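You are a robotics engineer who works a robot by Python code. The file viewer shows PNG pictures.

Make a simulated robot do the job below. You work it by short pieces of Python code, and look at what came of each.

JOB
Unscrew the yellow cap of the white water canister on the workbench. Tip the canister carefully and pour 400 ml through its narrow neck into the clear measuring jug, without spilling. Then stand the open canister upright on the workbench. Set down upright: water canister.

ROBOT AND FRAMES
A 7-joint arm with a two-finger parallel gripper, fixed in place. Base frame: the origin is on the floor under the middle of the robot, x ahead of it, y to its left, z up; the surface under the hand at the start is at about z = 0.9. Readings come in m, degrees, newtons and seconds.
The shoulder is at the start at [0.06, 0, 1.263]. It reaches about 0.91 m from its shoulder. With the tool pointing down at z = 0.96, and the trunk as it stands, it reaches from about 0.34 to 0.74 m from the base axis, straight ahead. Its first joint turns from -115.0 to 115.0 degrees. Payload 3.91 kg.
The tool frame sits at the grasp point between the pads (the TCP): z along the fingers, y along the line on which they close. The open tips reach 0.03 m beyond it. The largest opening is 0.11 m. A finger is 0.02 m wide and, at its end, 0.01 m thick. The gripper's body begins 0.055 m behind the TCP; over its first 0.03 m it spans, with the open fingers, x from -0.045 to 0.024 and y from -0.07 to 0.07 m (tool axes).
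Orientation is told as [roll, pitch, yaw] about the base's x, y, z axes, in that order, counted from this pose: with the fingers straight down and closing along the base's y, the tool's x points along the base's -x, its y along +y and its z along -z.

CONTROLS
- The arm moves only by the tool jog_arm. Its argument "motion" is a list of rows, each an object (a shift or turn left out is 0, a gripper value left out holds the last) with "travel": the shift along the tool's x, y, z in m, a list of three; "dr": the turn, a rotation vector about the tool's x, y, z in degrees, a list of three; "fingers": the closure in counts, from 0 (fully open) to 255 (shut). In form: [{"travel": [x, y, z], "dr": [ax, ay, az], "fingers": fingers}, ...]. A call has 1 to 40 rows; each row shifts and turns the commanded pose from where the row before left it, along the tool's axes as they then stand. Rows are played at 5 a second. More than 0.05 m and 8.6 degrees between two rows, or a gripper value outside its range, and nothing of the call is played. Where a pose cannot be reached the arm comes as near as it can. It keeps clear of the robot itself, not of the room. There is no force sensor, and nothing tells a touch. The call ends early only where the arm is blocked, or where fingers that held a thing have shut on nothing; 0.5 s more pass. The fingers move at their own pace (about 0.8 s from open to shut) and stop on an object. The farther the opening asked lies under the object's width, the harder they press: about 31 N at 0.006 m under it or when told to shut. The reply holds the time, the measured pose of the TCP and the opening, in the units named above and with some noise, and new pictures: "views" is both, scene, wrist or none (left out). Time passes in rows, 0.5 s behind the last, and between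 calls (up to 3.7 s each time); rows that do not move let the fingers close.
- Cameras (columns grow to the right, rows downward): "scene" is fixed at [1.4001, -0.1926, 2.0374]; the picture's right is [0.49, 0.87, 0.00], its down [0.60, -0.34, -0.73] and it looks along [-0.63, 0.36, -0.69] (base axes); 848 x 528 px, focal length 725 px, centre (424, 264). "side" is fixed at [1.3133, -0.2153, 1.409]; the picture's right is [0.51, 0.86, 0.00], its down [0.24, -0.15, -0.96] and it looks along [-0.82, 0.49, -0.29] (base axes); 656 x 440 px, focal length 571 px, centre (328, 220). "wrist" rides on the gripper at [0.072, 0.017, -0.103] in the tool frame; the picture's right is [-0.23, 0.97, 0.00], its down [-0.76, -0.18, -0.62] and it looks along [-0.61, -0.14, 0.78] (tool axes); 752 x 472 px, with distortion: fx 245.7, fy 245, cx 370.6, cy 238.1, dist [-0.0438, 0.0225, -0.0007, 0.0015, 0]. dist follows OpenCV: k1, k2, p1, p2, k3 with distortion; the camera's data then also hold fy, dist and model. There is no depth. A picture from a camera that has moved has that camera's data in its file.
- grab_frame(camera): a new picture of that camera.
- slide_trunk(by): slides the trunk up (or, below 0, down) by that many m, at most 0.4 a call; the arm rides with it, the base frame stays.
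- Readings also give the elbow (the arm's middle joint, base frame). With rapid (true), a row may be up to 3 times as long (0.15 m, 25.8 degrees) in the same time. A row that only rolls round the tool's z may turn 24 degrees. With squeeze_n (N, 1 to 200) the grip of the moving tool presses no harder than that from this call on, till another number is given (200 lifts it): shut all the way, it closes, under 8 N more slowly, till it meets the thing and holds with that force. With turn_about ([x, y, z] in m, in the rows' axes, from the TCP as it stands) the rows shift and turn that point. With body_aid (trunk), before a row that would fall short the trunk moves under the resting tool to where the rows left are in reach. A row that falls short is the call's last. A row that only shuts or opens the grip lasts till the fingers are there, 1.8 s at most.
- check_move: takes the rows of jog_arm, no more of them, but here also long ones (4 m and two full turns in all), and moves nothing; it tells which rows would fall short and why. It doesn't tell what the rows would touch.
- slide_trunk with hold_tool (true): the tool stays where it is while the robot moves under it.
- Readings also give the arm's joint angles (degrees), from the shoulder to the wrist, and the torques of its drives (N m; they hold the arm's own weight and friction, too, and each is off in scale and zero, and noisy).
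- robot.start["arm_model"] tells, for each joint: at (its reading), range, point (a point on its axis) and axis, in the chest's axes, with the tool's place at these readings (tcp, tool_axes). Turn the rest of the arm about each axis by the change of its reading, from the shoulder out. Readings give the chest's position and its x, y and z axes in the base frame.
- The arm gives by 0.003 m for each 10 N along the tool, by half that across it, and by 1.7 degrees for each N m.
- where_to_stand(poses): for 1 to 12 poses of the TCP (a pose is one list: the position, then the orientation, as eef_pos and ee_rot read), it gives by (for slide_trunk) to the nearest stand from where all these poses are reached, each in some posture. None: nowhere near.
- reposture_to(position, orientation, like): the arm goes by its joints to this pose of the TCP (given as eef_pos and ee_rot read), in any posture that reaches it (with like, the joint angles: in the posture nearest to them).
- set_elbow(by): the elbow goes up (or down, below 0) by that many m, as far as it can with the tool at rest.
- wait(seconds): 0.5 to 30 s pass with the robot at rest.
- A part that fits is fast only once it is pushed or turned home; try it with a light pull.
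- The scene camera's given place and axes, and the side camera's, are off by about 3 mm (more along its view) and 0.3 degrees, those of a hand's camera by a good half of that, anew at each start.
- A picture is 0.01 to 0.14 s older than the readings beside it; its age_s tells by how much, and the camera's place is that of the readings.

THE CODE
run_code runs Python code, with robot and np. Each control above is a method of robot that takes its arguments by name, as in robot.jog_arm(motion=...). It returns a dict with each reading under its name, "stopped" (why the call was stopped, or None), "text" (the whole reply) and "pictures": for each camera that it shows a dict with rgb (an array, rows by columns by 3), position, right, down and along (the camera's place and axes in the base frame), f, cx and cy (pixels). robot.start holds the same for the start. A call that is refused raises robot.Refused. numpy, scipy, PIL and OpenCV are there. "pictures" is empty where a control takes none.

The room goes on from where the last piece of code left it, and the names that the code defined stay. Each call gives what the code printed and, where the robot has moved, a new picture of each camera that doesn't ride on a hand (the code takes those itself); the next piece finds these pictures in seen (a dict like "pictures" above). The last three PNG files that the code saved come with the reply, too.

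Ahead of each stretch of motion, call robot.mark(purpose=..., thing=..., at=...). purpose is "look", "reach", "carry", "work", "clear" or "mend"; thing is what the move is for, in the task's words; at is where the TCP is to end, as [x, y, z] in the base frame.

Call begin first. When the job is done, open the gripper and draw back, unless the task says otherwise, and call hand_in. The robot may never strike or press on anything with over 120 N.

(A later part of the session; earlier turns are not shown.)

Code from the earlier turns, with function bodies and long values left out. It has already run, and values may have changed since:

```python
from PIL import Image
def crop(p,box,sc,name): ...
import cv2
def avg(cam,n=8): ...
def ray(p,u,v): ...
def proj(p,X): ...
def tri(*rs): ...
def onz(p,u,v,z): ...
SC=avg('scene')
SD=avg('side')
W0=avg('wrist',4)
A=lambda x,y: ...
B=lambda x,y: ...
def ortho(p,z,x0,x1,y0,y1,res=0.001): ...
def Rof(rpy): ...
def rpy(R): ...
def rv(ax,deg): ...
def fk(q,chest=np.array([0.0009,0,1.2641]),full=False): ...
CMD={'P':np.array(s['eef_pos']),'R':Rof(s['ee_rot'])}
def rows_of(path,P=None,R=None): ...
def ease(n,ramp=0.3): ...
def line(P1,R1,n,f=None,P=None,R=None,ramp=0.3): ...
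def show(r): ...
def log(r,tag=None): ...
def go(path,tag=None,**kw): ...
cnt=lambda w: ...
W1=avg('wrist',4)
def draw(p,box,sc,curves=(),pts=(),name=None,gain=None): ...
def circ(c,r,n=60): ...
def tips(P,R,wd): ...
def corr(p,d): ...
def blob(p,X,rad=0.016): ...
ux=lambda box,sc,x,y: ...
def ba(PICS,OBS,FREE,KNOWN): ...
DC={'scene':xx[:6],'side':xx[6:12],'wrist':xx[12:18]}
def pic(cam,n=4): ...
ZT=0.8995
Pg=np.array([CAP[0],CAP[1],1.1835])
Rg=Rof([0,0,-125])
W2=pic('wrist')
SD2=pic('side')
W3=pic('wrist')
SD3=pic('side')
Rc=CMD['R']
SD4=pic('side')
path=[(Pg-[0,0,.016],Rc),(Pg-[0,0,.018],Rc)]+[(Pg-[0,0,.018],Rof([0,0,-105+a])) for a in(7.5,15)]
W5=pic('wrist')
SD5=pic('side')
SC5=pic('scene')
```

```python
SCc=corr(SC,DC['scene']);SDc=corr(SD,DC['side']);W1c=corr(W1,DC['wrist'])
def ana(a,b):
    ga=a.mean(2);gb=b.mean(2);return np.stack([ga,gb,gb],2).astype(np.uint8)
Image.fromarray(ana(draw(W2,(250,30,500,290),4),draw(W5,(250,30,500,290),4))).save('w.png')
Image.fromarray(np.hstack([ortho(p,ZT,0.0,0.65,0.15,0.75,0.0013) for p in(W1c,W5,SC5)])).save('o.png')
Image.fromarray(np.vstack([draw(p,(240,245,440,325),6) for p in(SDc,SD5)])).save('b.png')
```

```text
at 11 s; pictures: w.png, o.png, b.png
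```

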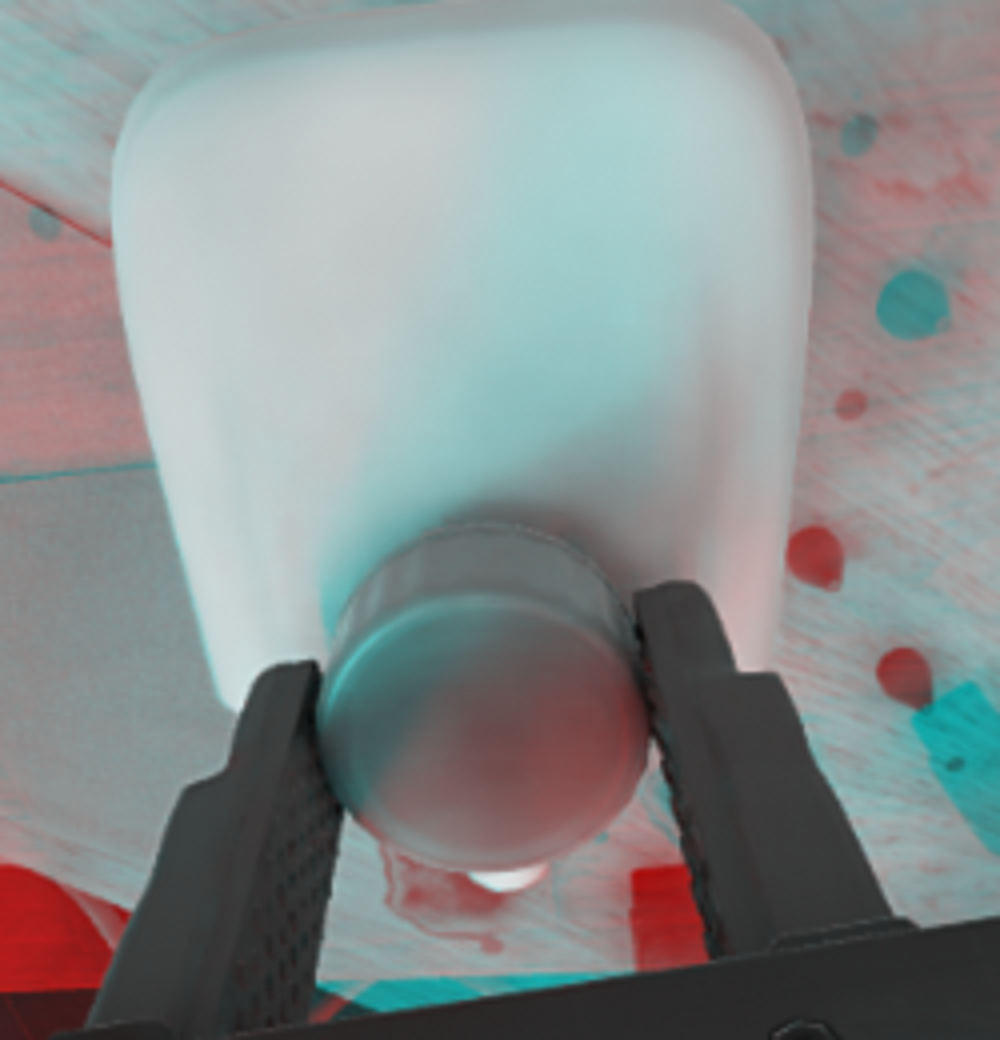

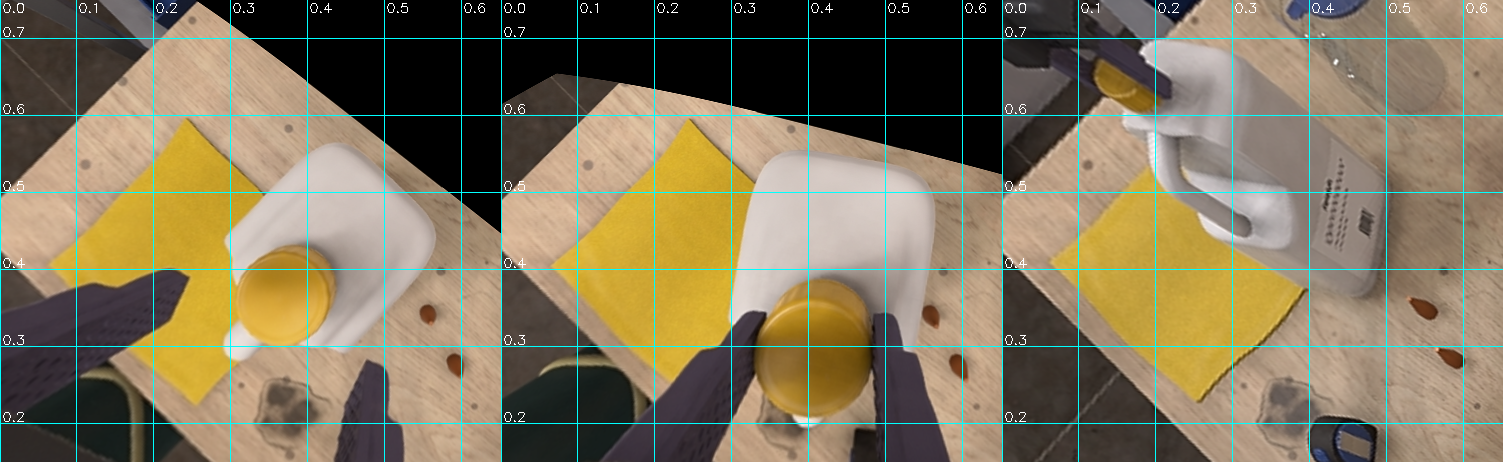

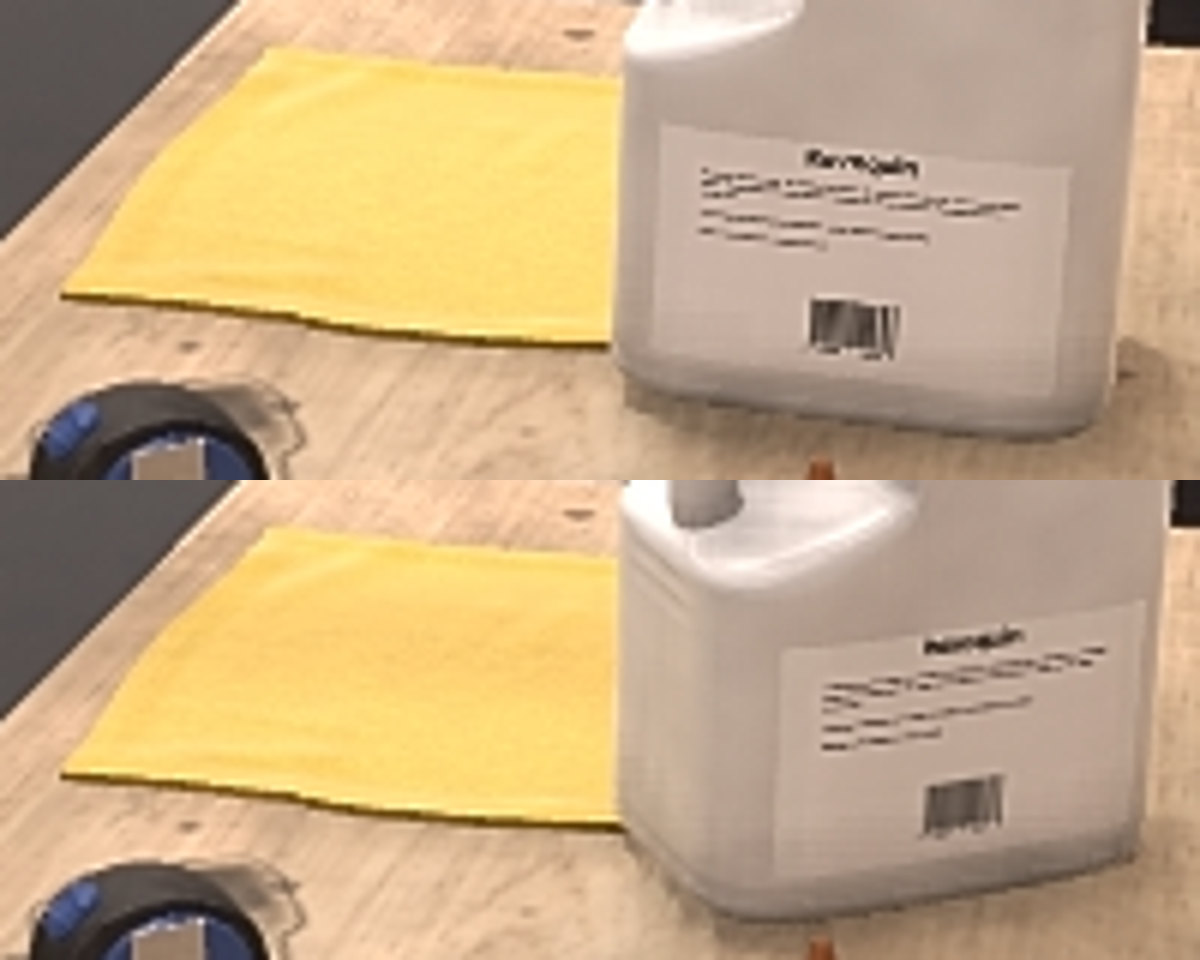

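```python
def rectify(p,c,sc=3500,wd=0.26,z0=0.88,z1=1.2):
    v=np.array(c[:2])-p['position'][:2];v/=np.linalg.norm(v);rt=np.array([v[1],-v[0],0])
    a,z=np.meshgrid(np.arange(-wd/2,wd/2,1/sc),np.arange(z1,z0,-1/sc))
    G=np.array([c[0],c[1],0])+a.reshape(-1,1)*rt+z.reshape(-1,1)*np.array([0,0,1.])
    uv=proj(p,G).reshape(*a.shape,2).astype(np.float32)
    return cv2.remap(p['rgb'],uv[...,0],uv[...,1],cv2.INTER_CUBIC).copy()
def plane(p,o,ex,ey,x0,x1,y0,y1,sc=3500,grid=0.02):
    a,b=np.meshgrid(np.arange(x0,x1,1/sc),np.arange(y1,y0,-1/sc))
    G=np.array(o)+a.reshape(-1,1)*ex+b.reshape(-1,1)*ey
    uv=proj(p,G).reshape(*a.shape,2).astype(np.float32)
    im=cv2.remap(p['rgb'],uv[...,0],uv[...,1],cv2.INTER_CUBIC).copy();ov=im.copy()
    if grid:
        for x in np.arange(np.ceil(x0/grid)*grid,x1,grid):
            c=int(round((x-x0)*sc));cv2.line(ov,(c,0),(c,im.shape[0]),(0,120,255),1);cv2.putText(im,'%d'%round(x*1000),(c+2,12),0,0.4,(255,0,0),1);cv2.putText(ov,'%d'%round(x*1000),(c+2,12),0,0.4,(255,0,0),1)
        for y in np.arange(np.ceil(y0/grid)*grid,y1,grid):
            c=int(round((y1-y)*sc));cv2.line(ov,(0,c),(im.shape[1],c),(0,120,255),1);cv2.putText(im,'%d'%round(y*1000),(2,c-2),0,0.4,(255,0,0),1);cv2.putText(ov,'%d'%round(y*1000),(2,c-2),0,0.4,(255,0,0),1)
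    return cv2.addWeighted(im,.5,ov,.5,0)
az=lambda a:np.array([np.cos(np.radians(a)),np.sin(np.radians(a)),0]);EZ=np.array([0,0,1.])
B0=np.array([0.4505,0.45,ZT])
Image.fromarray(np.hstack([plane(W1c,B0+EZ*0.213,az(47),az(137),-.11,.11,-.08,.08,3000),plane(W5,B0+EZ*.213,az(81),az(171),-.11,.11,-.08,.08,3000)])).save('w.png')
Image.fromarray(np.hstack([plane(SDc,B0+az(-43)*.0585,az(47),EZ,-.11,.11,-.02,.28,3000),plane(SD5,B0+az(-9)*.0585,az(81),EZ,-.11,.11,-.02,.28,3000)])).save('a.png')
Image.fromarray(np.hstack([plane(SDc,B0,az(47),EZ,-.11,.11,-.02,.28,3000),plane(SD5,B0,az(81),EZ,-.11,.11,-.02,.28,3000)])).save('b.png')
```

```text
at 11 s; pictures: w.png, a.png, b.png
```

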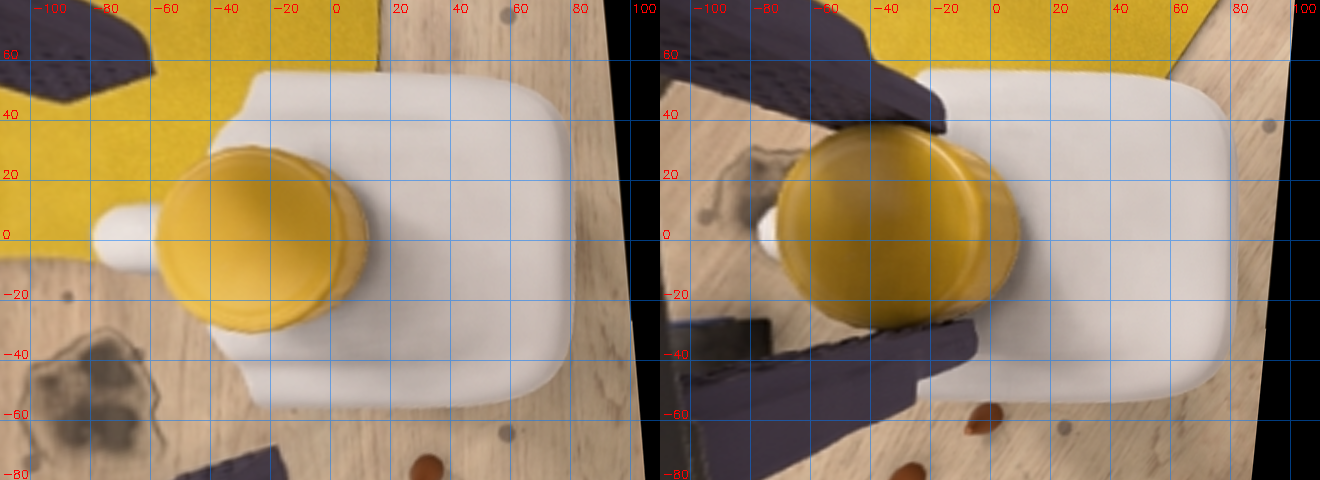

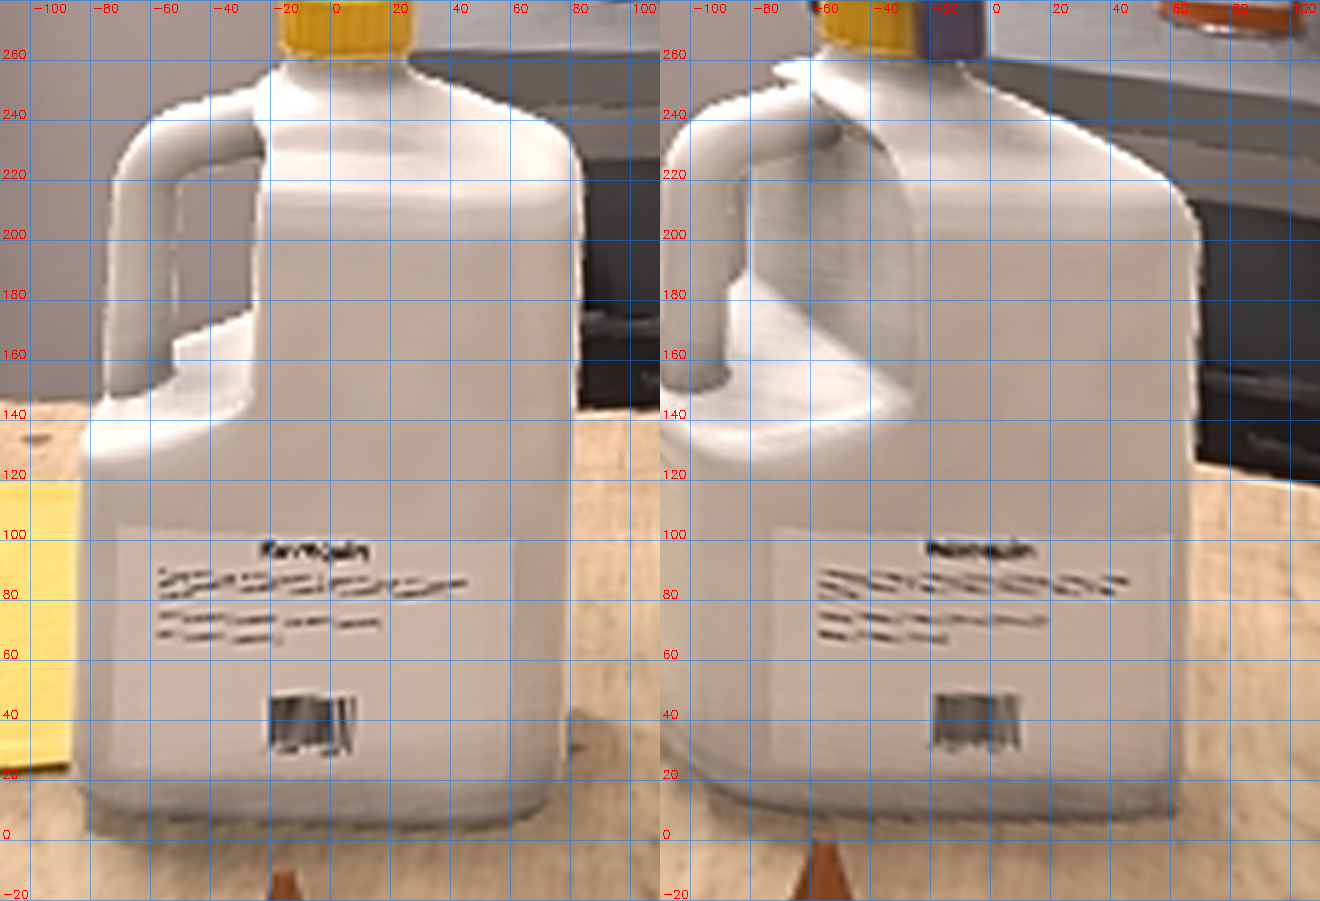

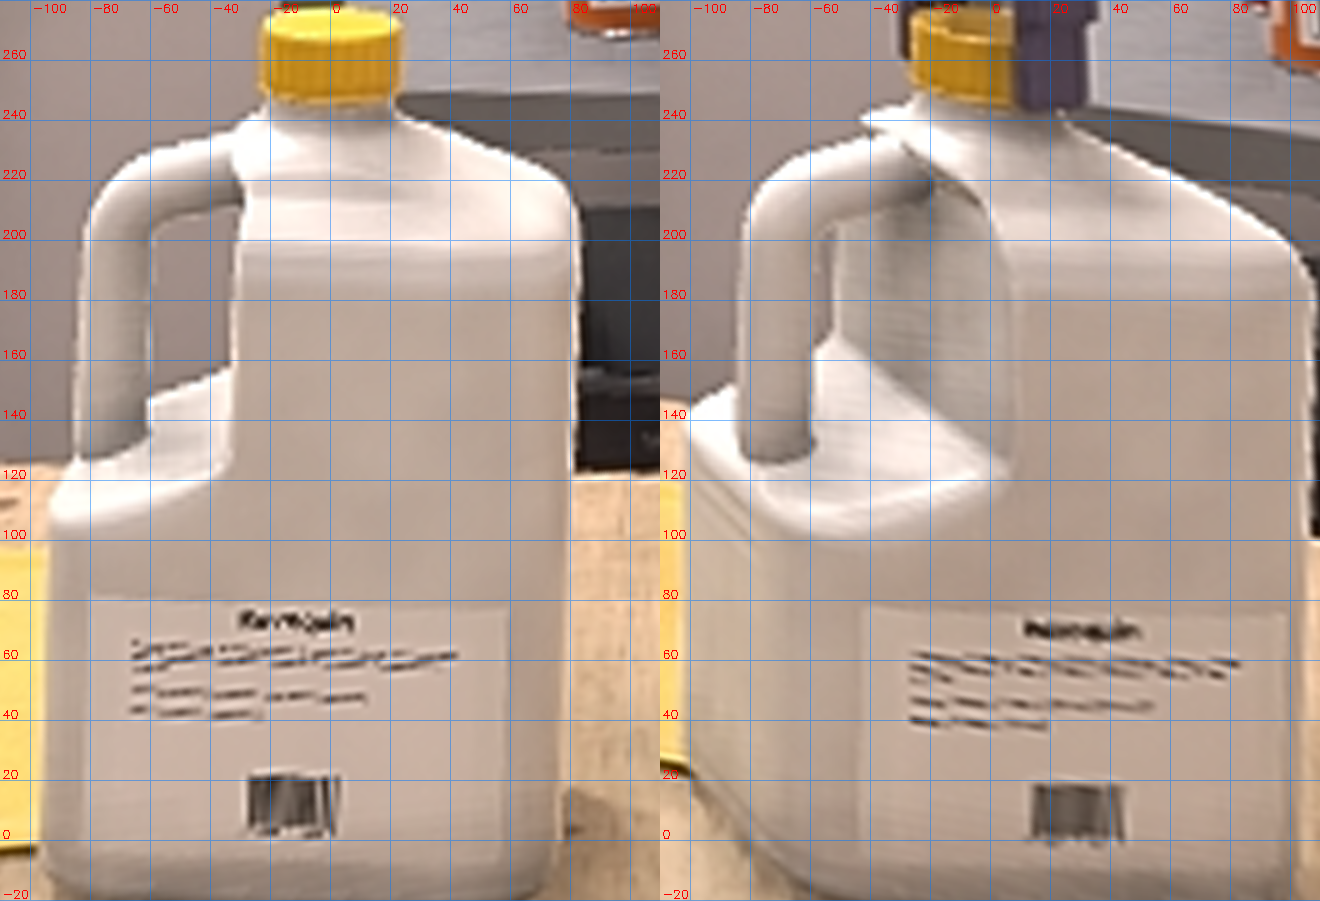

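```python
a9=lambda x,y:ux((520,180),9,x,y);b9=lambda x,y:ux((445,205),9,x,y)
for n,a,b in[('handle end',(147,945),(165,825)),('handle bend',(185,640),(205,430)),('handle root',(290,560),(310,375)),('bottom',(375,845),(368,835))]:
    print(n,tri(ray(SCc,*a9(*a)),ray(SDc,*b9(*b))))
for n,a,b in[('cone1',(450,321),(376,321)),('cone2',(432,345),(359,338)),('cone3',(459,375),(395,363))]:
    print(n,tri(ray(SCc,*a),ray(SDc,*b)))
def rrect(c,a,L=0.082,Wd=0.057,r=0.022,z=0):
    o=[]
    for k,(sx,sy) in enumerate([(1,1),(-1,1),(-1,-1),(1,-1)]):
        for t in np.radians(np.linspace(0,90,6)+90*k):o.append(np.array([c[0],c[1],ZT+z])+az(a)*(sx*(L-r)+r*np.cos(t))+az(a+90)*(sy*(Wd-r)+r*np.sin(t)))
    return np.array(o+[o[0]])
im=ortho(SC5,ZT,0.2,0.8,0.2,0.75,0.0007)
f=lambda X:np.round(np.stack([(X[:,0]-.2)/.0007,(.75-X[:,1])/.0007],1)).astype(np.int32)
cv2.polylines(im,[f(rrect((.522,.46),80)),f(np.array([[.065,.405],[.245,.595],[.44,.409],[.26,.225]]))],True,(0,255,0),1)
cv2.polylines(im,[f(rrect((.447,.448),81))],True,(255,0,0),1)
Image.fromarray(im).save('o.png')
```

```text
handle end (array([0.5564, 0.5575, 0.9349]), [0.0013, 0.0013])
handle bend (array([0.5516, 0.5625, 1.0259]), [0.0009, 0.0009])
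handle root (array([0.5468, 0.5966, 1.0313]), [0.0022, 0.0022])
bottom (array([0.5289, 0.6522, 0.8996]), [0.001, 0.001])
cone1 (array([0.5586, 0.3424, 0.9375]), [0.0007, 0.0007])
cone2 (array([0.5973, 0.2784, 0.9393]), [0.0002, 0.0002])
cone3 (array([0.6814, 0.2899, 0.931 ]), [0.0002, 0.0002])
at 11 s; pictures: o.png
```

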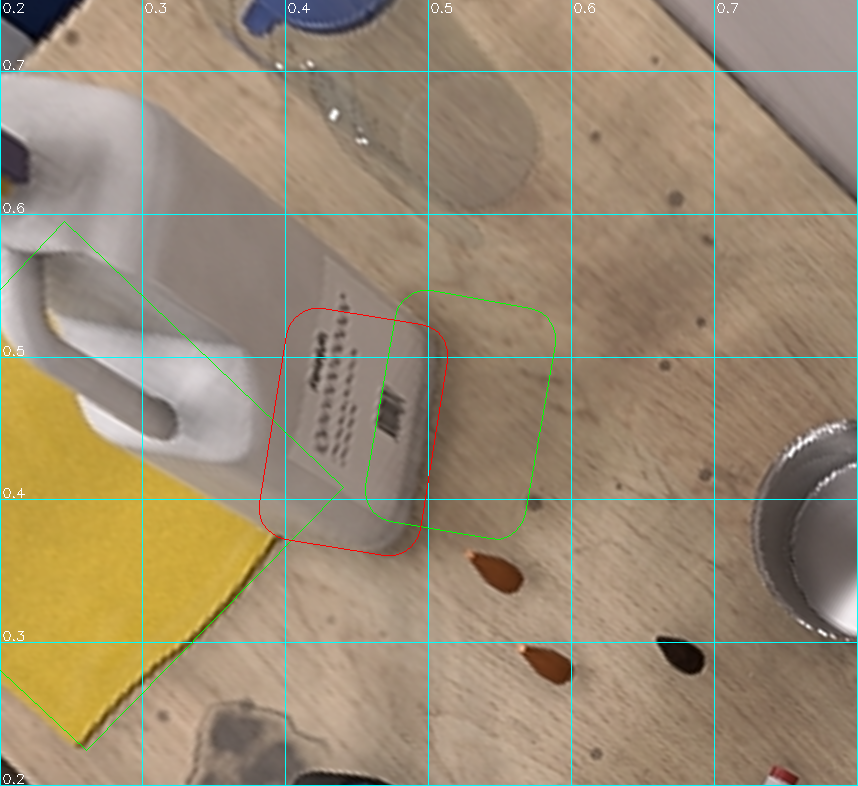

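```python
W0c=corr(W0,DC['wrist'])
ims=[]
for p in(W0c,W2,SC5):
    im=ortho(p,ZT,0.25,0.65,0.08,0.55,0.0008)
    f=lambda X:np.round(np.stack([(X[:,0]-.25)/.0008,(.55-X[:,1])/.0008],1)).astype(np.int32)
    cv2.polylines(im,[f(rrect((.436,.305),50)),f(np.array([[.065,.405],[.245,.595],[.44,.409],[.26,.225]]))],True,(0,255,0),1,cv2.LINE_AA)
    cv2.polylines(im,[f(rrect((.447,.448),81))],True,(255,0,0),1);ims.append(im)
Image.fromarray(np.hstack(ims)).save('o.png')
```

```text
at 11 s; pictures: o.png
```

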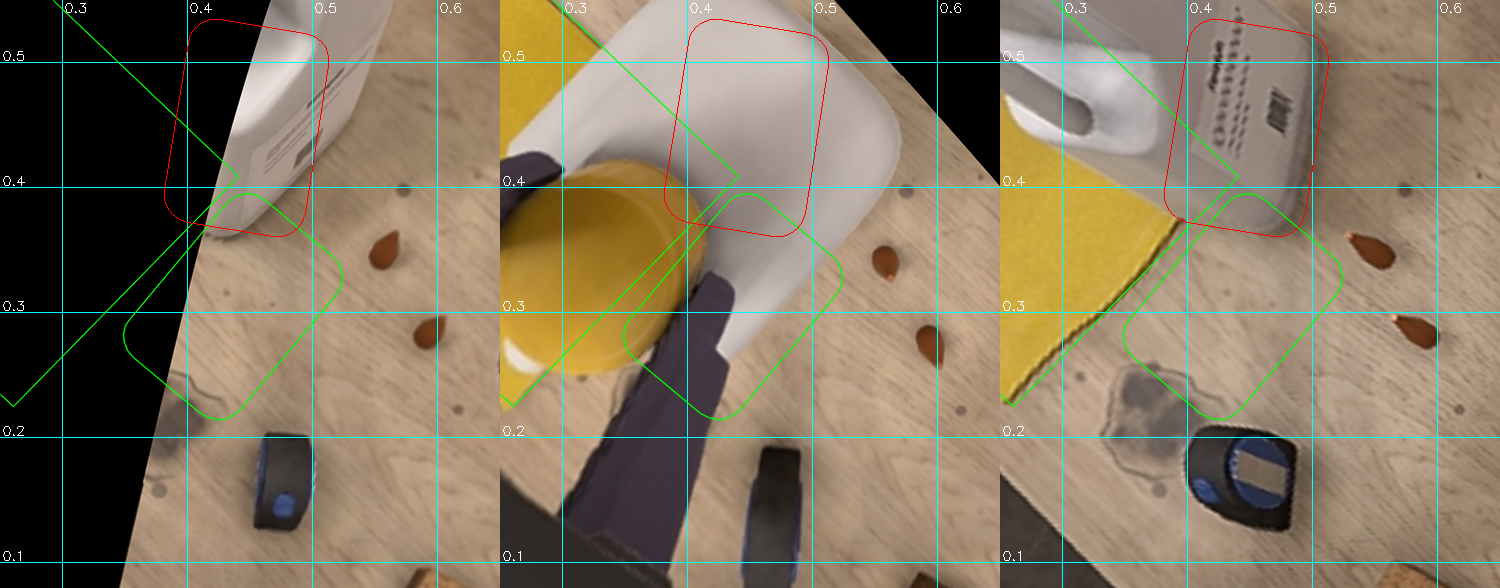

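```python
Rz=lambda a:rv(EZ,a)
Rcan0=rv(az(137),1.7)@Rz(47)
Rrel=Rof([0,0,-125]).T@Rcan0
Rt=Rz(47)@Rrel.T
N1=np.array([0.438,0.298])
robot.mark(purpose='mend',thing='water canister',at=[0.438,0.298,1.1815])
Rc=CMD['R']
up=[(np.array([0.4505,0.4498,z]),Rc) for z in(1.171,1.179,1.187,1.195,1.201)]
path=up+line([N1[0],N1[1],1.196],Rt,12,P=up[-1][0]+[0,0,.003],R=Rc,ramp=.4)
for p_,R_,*_ in path[5:]:
    Rc_=R_@Rrel;a_=np.degrees(np.arctan2(Rc_[1,0],Rc_[0,0]));o=rrect(p_,a_)
    d=cv2.pointPolygonTest(o[:,:2].astype(np.float32),(0.557,0.344),True)
    assert d<-0.025,d
r=go(path,'hang by cap')
W6=pic('wrist');SD6=pic('side');SC6=pic('scene')
B1=np.array([N1[0],N1[1],ZT])
Image.fromarray(np.hstack([plane(SD6,B1+az(-43)*.0575,az(47),EZ,-.11,.11,-.02,.29,3000),plane(SC6,B1+az(-43)*.0575,az(47),EZ,-.11,.11,-.02,.29,3000)])).save('a.png')
Image.fromarray(ana(draw(W2,(250,30,500,290),3),draw(W6,(250,30,500,290),3))).save('w.png')
```

```text
t 15.3 stopped None pos [0.4373, 0.2976, 1.1973] rot [0.0, 1.6, -125.0] w 0.0465
  err [-0.0007 -0.0004  0.0013] [0.07 0.24 0.  ] q [-49.7, 29.5, -15.9, 104.0, 11.4, 46.4, 153.0] tau [1.03, -15.43, -0.25, -12.16, 0.09, -0.27, -0.06] chest z 1.2626 elbow [0.2115, 0.1644, 1.5824]
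at 16 s; pictures: scene, side, a.png, w.png
```

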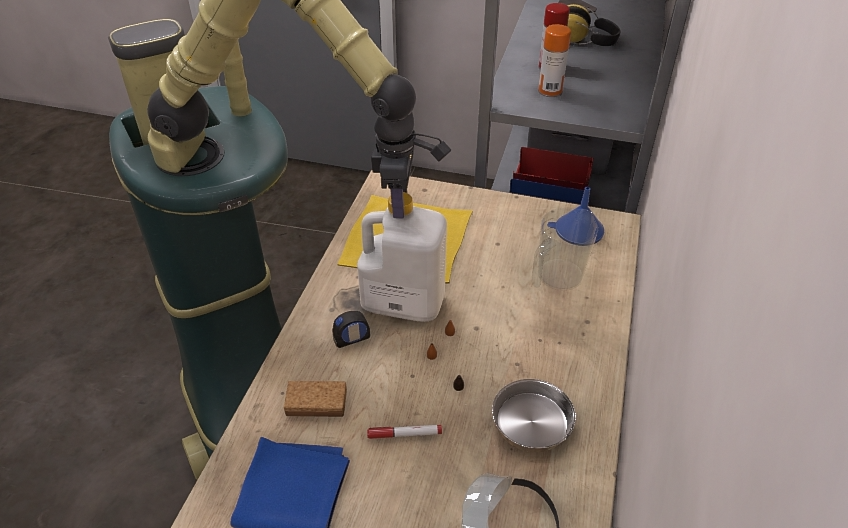

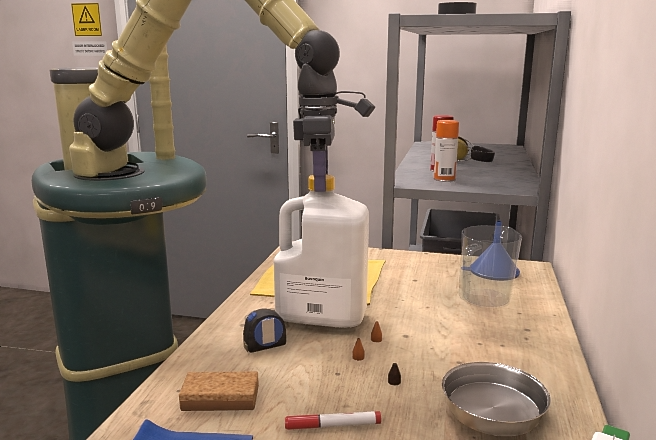

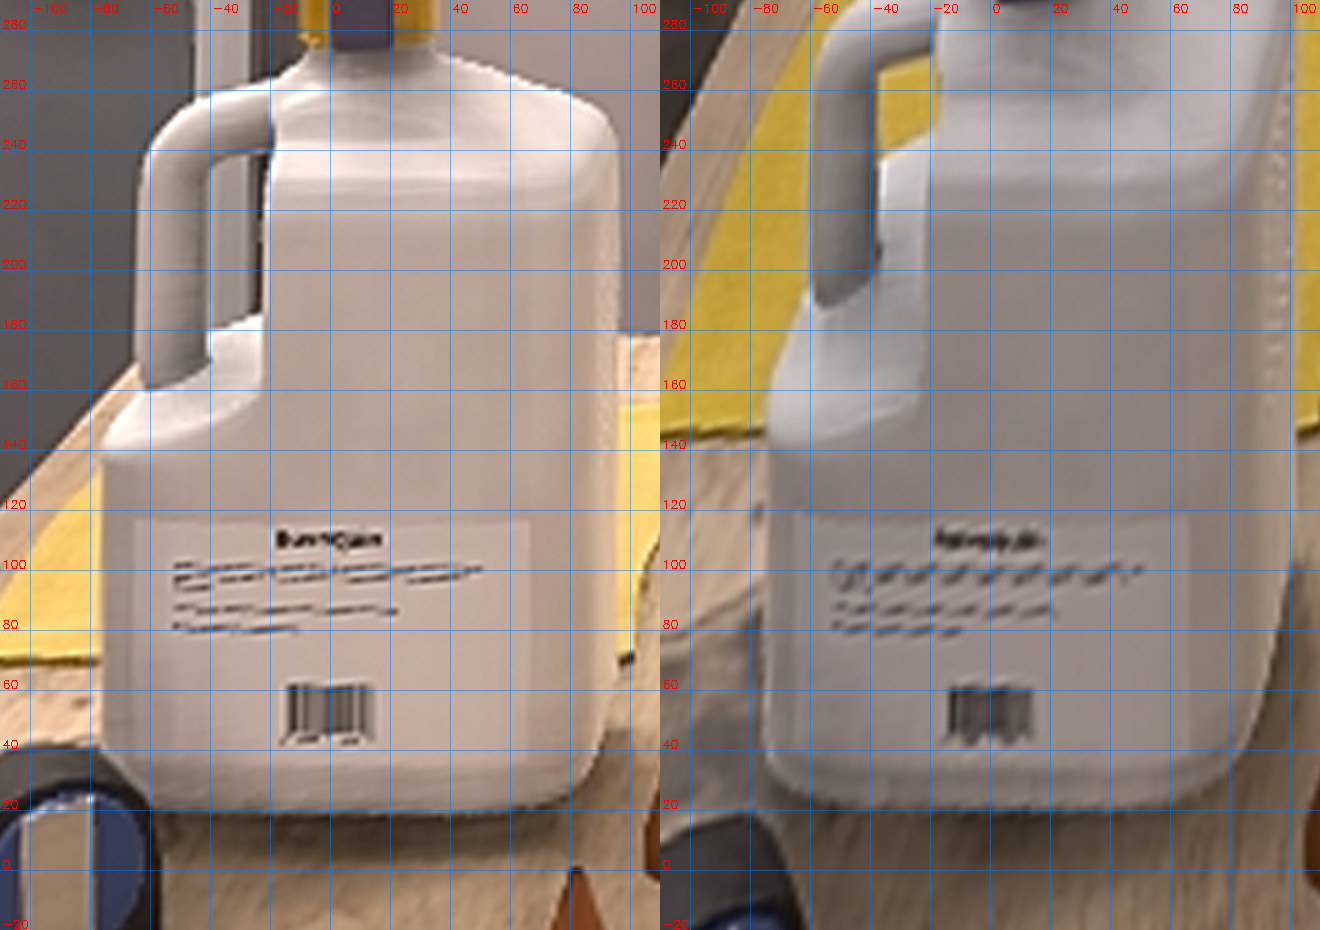

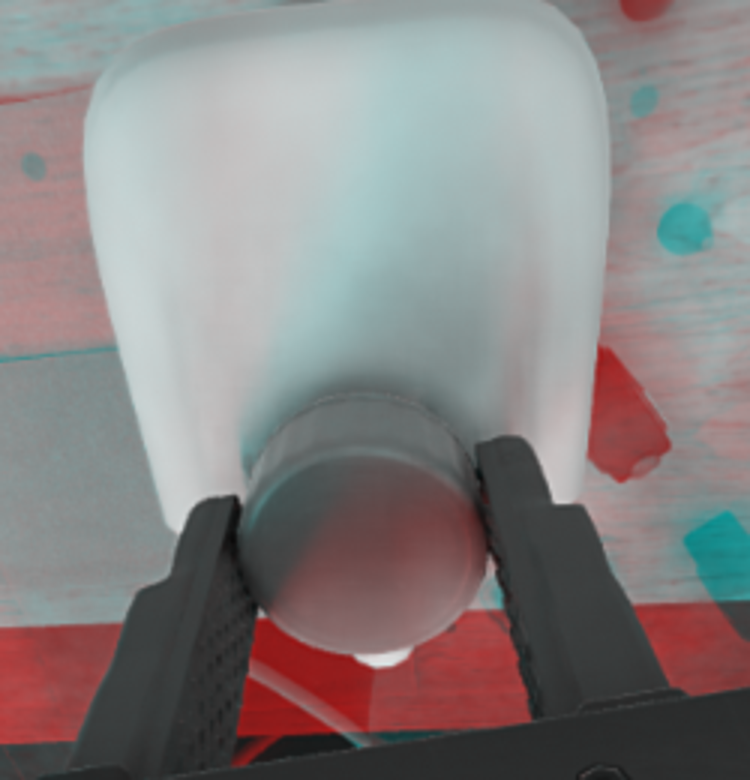

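```python
Pn=lambda z:np.array([N1[0],N1[1],z])
r=go([(Pn(z),Rt) for z in(1.192,1.187,1.183,1.180,1.176,1.172,1.168,1.166)],'set and press')
robot.mark(purpose='work',thing='yellow cap',at=[0.438,0.298,1.186])
r=go([(Pn(1.166),Rz(a)@Rt) for a in(4,8,12)],'break cap 3')
W7=pic('wrist');SD7=pic('side');SC7=pic('scene')
Image.fromarray(np.hstack([plane(SD7,B1+az(-43)*.0575,az(47),EZ,-.11,.11,-.02,.29,2500),plane(SC7,B1+az(-43)*.0575,az(47),EZ,-.11,.11,-.02,.29,2500)])).save('a.png')
Image.fromarray(ana(draw(W2,(250,30,500,290),3),draw(W7,(250,30,500,290),3))).save('w.png')
```

```text
t 17.4 stopped None pos [0.4364, 0.2976, 1.1816] rot [0.2, 1.8, -124.9] w 0.0465
  err [-0.0016 -0.0004  0.0156] [ 0.12 -0.04  0.1 ] q [-49.4, 31.3, -15.5, 104.7, 12.2, 43.8, 152.3] tau [2.05, -4.45, -0.46, 0.56, -0.55, -0.1, -0.03] chest z 1.2637 elbow [0.2195, 0.1694, 1.5782]
t 18.4 stopped None pos [0.4392, 0.2981, 1.181] rot [0.2, 2.1, -114.2] w 0.0465
  err [0.0012 0.0001 0.015 ] [ 0.4  -0.13 -1.2 ] q [-47.0, 31.0, -12.5, 104.6, 10.5, 43.6, 143.0] tau [1.08, -4.48, 0.61, -1.12, -0.84, -0.04, -0.62] chest z 1.2633 elbow [0.2222, 0.1655, 1.5792]
at 18 s; pictures: scene, side, a.png, w.png
```

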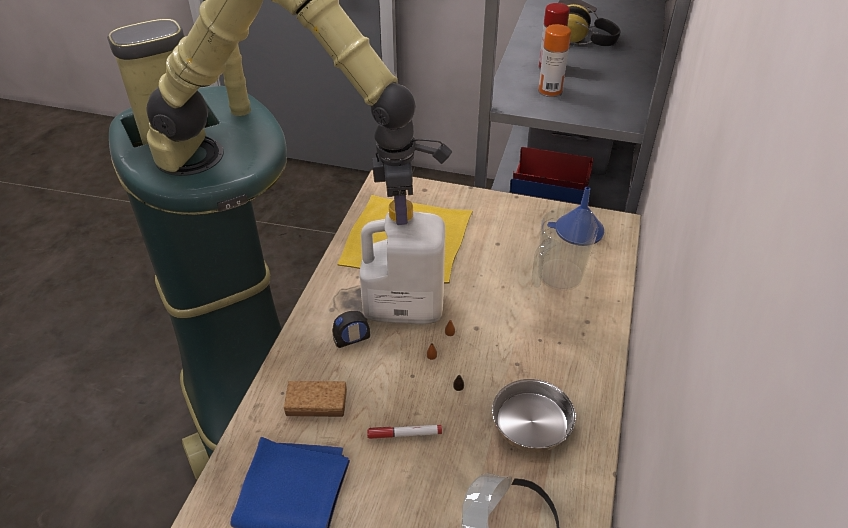

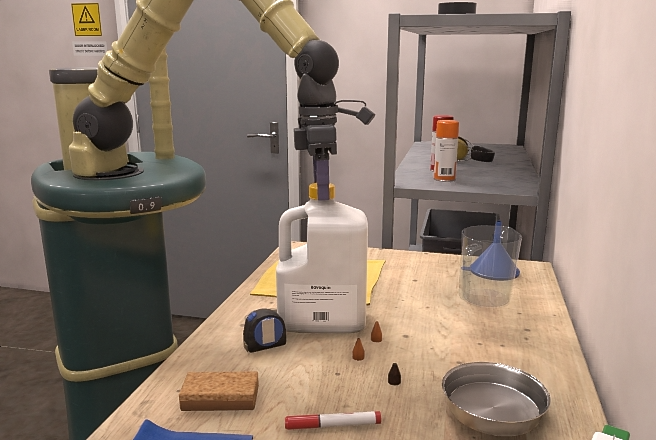

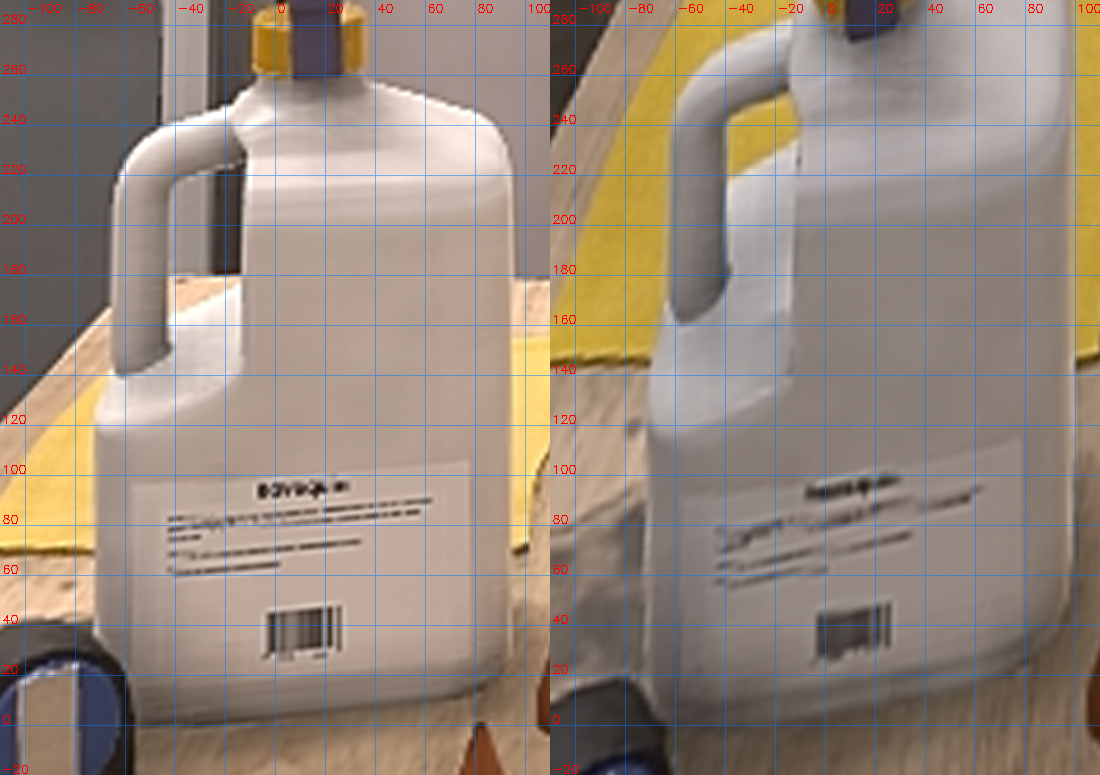

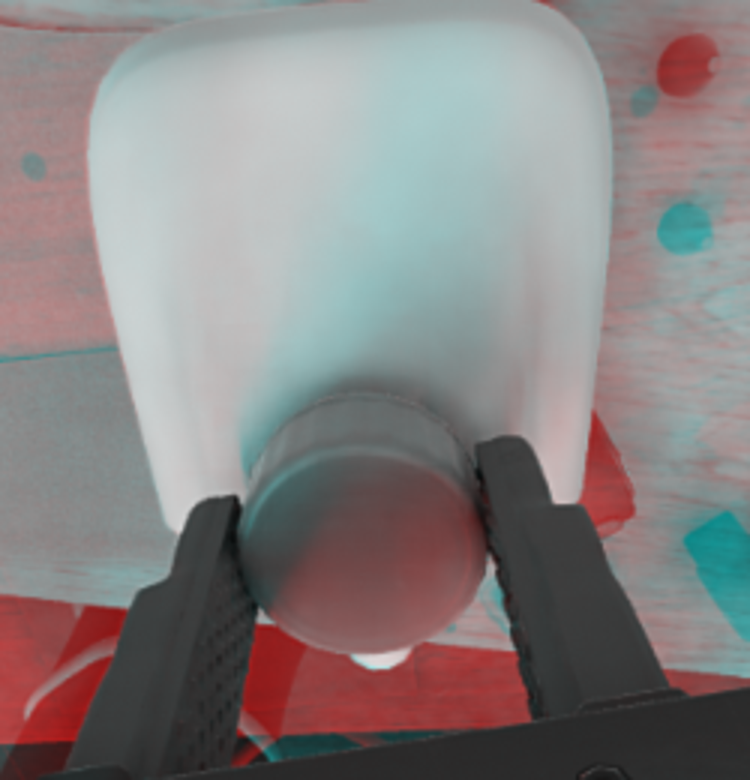

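```python
Rc=CMD['R']
r=go([(Pn(z),Rc) for z in(1.163,1.160,1.157,1.156)]+[(Pn(1.156),Rz(a)@Rt) for a in(14.5,17)],'break cap 4')
W8=pic('wrist');SD8=pic('side');SC8=pic('scene')
Image.fromarray(ana(draw(SD7,(240,150,400,360),4),draw(SD8,(240,150,400,360),4))).save('a.png')
Image.fromarray(ana(draw(W7,(250,30,500,290),3),draw(W8,(250,30,500,290),3))).save('w.png')
```

```text
t 19.9 stopped None pos [0.439, 0.2978, 1.1806] rot [0.5, 3.0, -109.2] w 0.0467
  err [ 0.001  -0.0002  0.0246] [ 1.16 -0.67 -1.21] q [-45.7, 30.7, -10.9, 105.2, 10.1, 42.3, 138.3] tau [1.0, 2.3, 1.13, 6.29, -1.02, 0.51, -0.62] chest z 1.2642 elbow [0.2257, 0.1604, 1.5785]
at 20 s; pictures: scene, side, a.png, w.png
```

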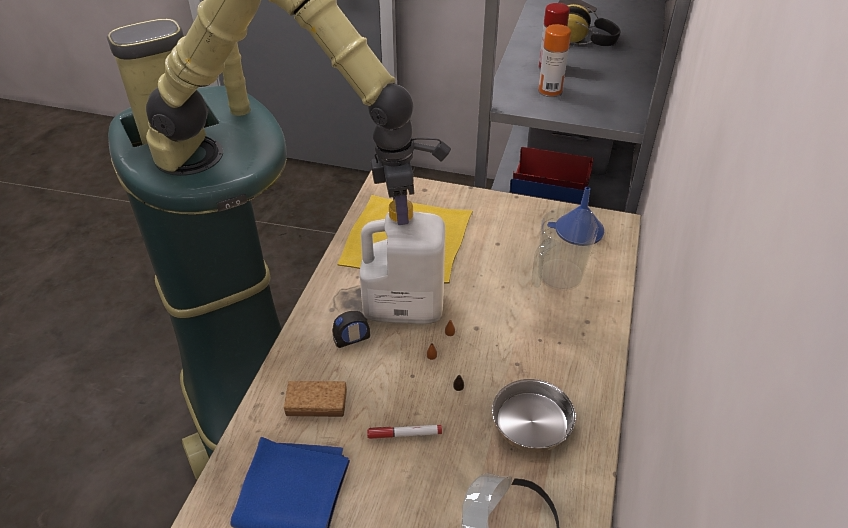

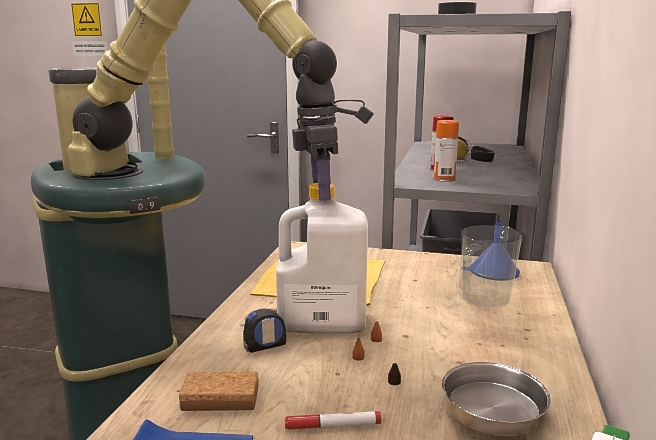

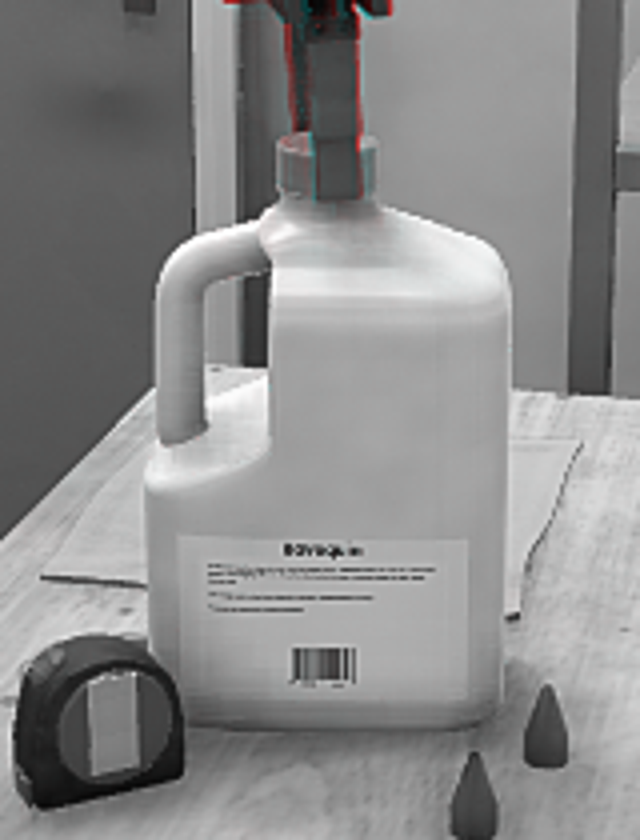

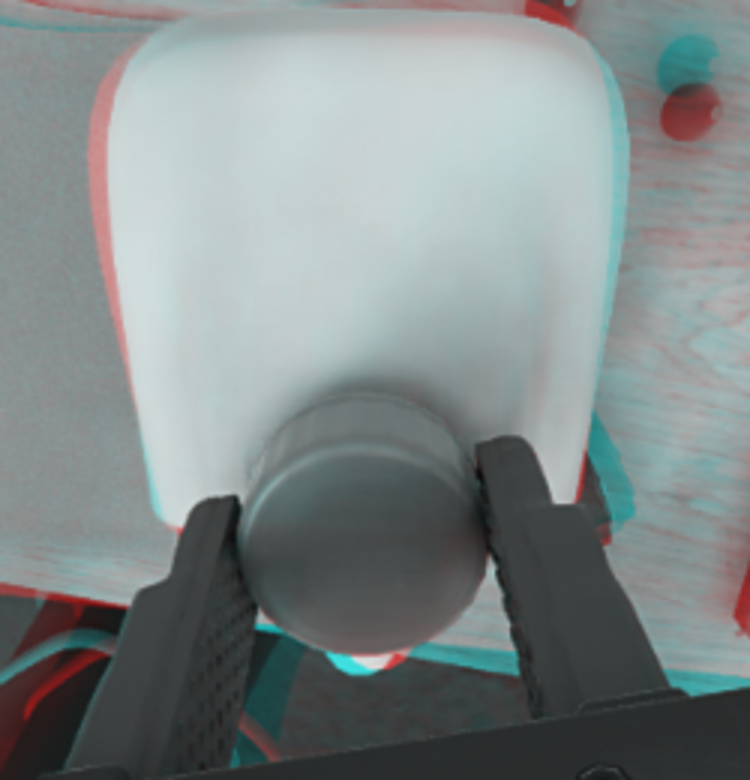

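```python
r=go([(Pn(z),Rz(a)@Rt) for a,z in[(21,1.156),(27,1.156),(34,1.157),(42,1.158),(50,1.159),(57,1.160),(62,1.161)]],'unscrew 1')
W9=pic('wrist');SD9=pic('side');SC9=pic('scene')
Image.fromarray(ana(draw(SD8,(240,150,400,360),4),draw(SD9,(240,150,400,360),4))).save('a.png')
draw(W9,(0,0,752,330),2,name='w.png');
```

```text
t 21.6 stopped None pos [0.4385, 0.298, 1.1814] rot [0.7, 2.1, -63.2] w 0.0467
  err [0.0005 0.     0.0204] [ 0.58 -0.22 -0.22] q [-36.2, 31.0, 1.6, 103.8, 1.6, 44.2, 99.6] tau [0.8, -0.99, 0.75, 2.2, -0.47, 0.01, -0.12] chest z 1.2641 elbow [0.2467, 0.1373, 1.5802]
at 22 s; pictures: scene, side, a.png, w.png
```

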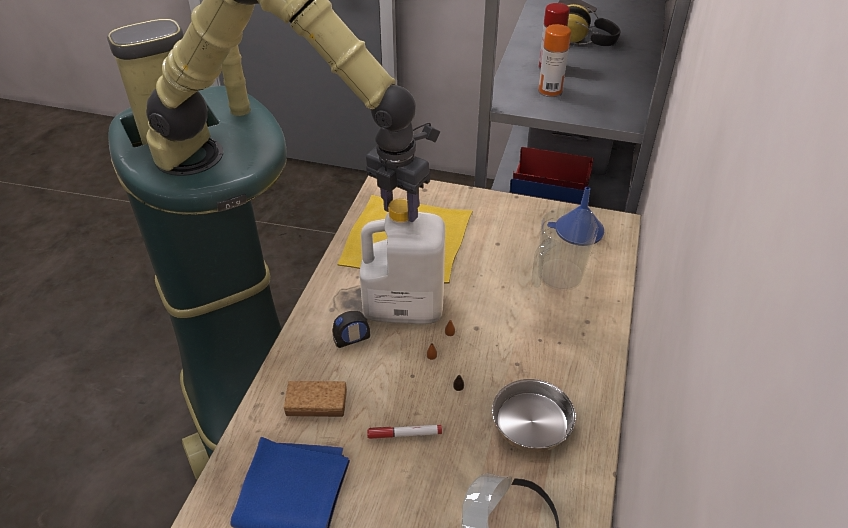

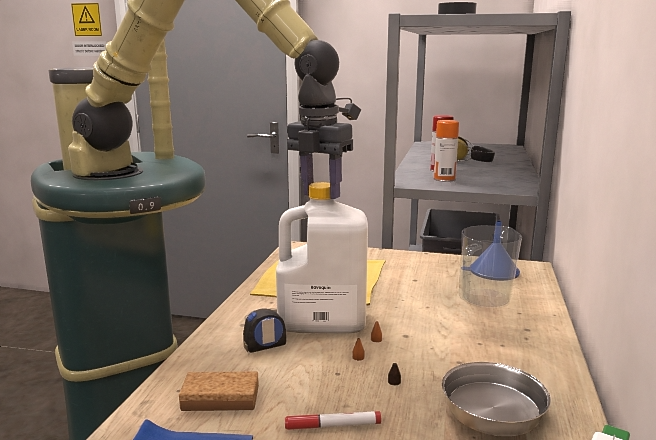

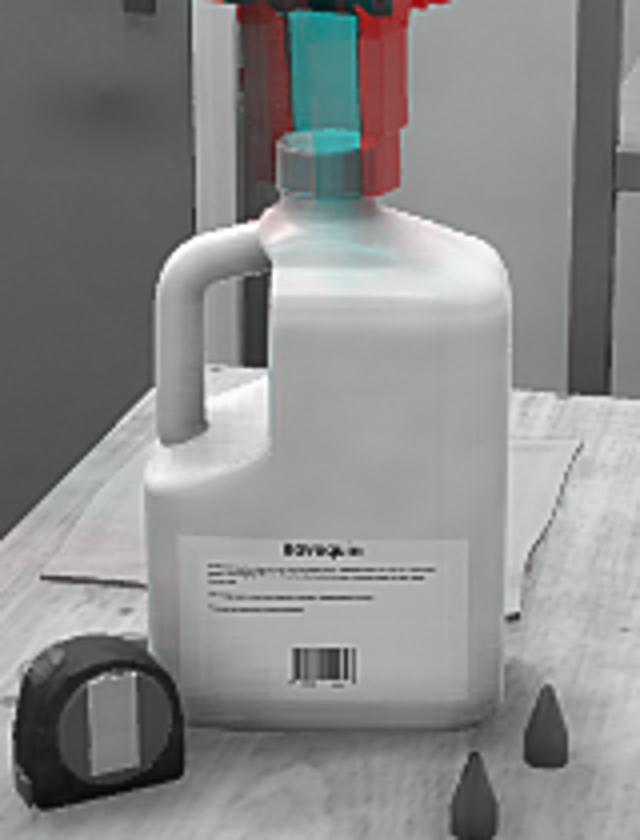

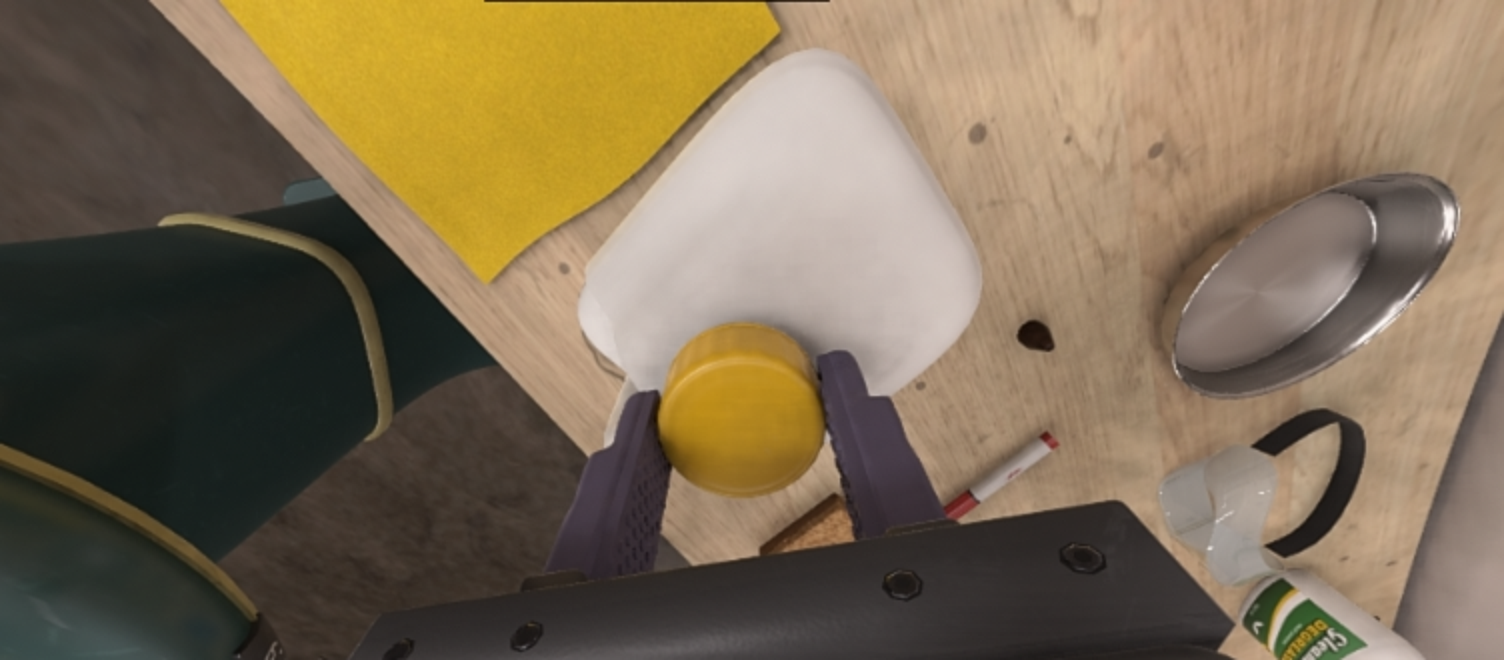

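```python
aa=np.linspace(62,172,14)[1:];zz=np.interp(aa,[62,110,172],[1.161,1.174,1.176])
pa=[(Pn(z),Rz(a)@Rt) for a,z in zip(aa,zz)]
aa=np.linspace(172,340,21)[1:];zz=np.interp(aa,[172,340],[1.176,1.181])
pb=[(Pn(z),Rz(a)@Rt) for a,z in zip(aa,zz)]
print(robot.check_move(motion=rows_of(pa+pb))['text'])
r=go(pa,'unscrew 2')
W10=pic('wrist');SD10=pic('side')
dif=np.abs(SD10['rgbf'][280:330,285:365]-SD9['rgbf'][280:330,285:365]).mean();print('label diff',dif)
if dif<6:
    r=go(pb,'unscrew 3')
W11=pic('wrist');SD11=pic('side');SC11=pic('scene')
Image.fromarray(np.hstack([draw(p,(295,160,350,220),7) for p in(SD8,SD9,SD10,SD11)])).save('a.png')
draw(W10,(0,0,752,330),2,name='w.png');draw(W11,(0,0,752,330),2,name='w2.png');
```

```text
every row is in reach
t 24.5 stopped None pos [0.4387, 0.2979, 1.1827] rot [0.9, 1.5, 46.5] w 0.0469
  err [ 0.0007 -0.0001  0.0067] [ 0.59  0.36 -0.52] q [-16.7, 34.8, 30.3, 101.9, -20.8, 50.7, 9.7] tau [1.35, -11.71, 1.98, -6.31, -0.33, 0.89, -0.01] chest z 1.2638 elbow [0.294, 0.0902, 1.5641]
label diff 5.600416666666667
t 28.9 stopped None pos [0.4381, 0.297, 1.1828] rot [0.2, 1.6, -144.8] w 0.0468
  err [ 0.0001 -0.001   0.0018] [-0.02  0.09  0.2 ] q [5.2, 50.8, 69.9, 104.7, -54.8, 64.4, -130.6] tau [0.36, -12.88, 4.92, -6.13, -0.12, -0.06, 0.02] chest z 1.2639 elbow [0.3704, 0.0063, 1.4984]
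at 29 s; pictures: scene, side, a.png, w.png, w2.png
```

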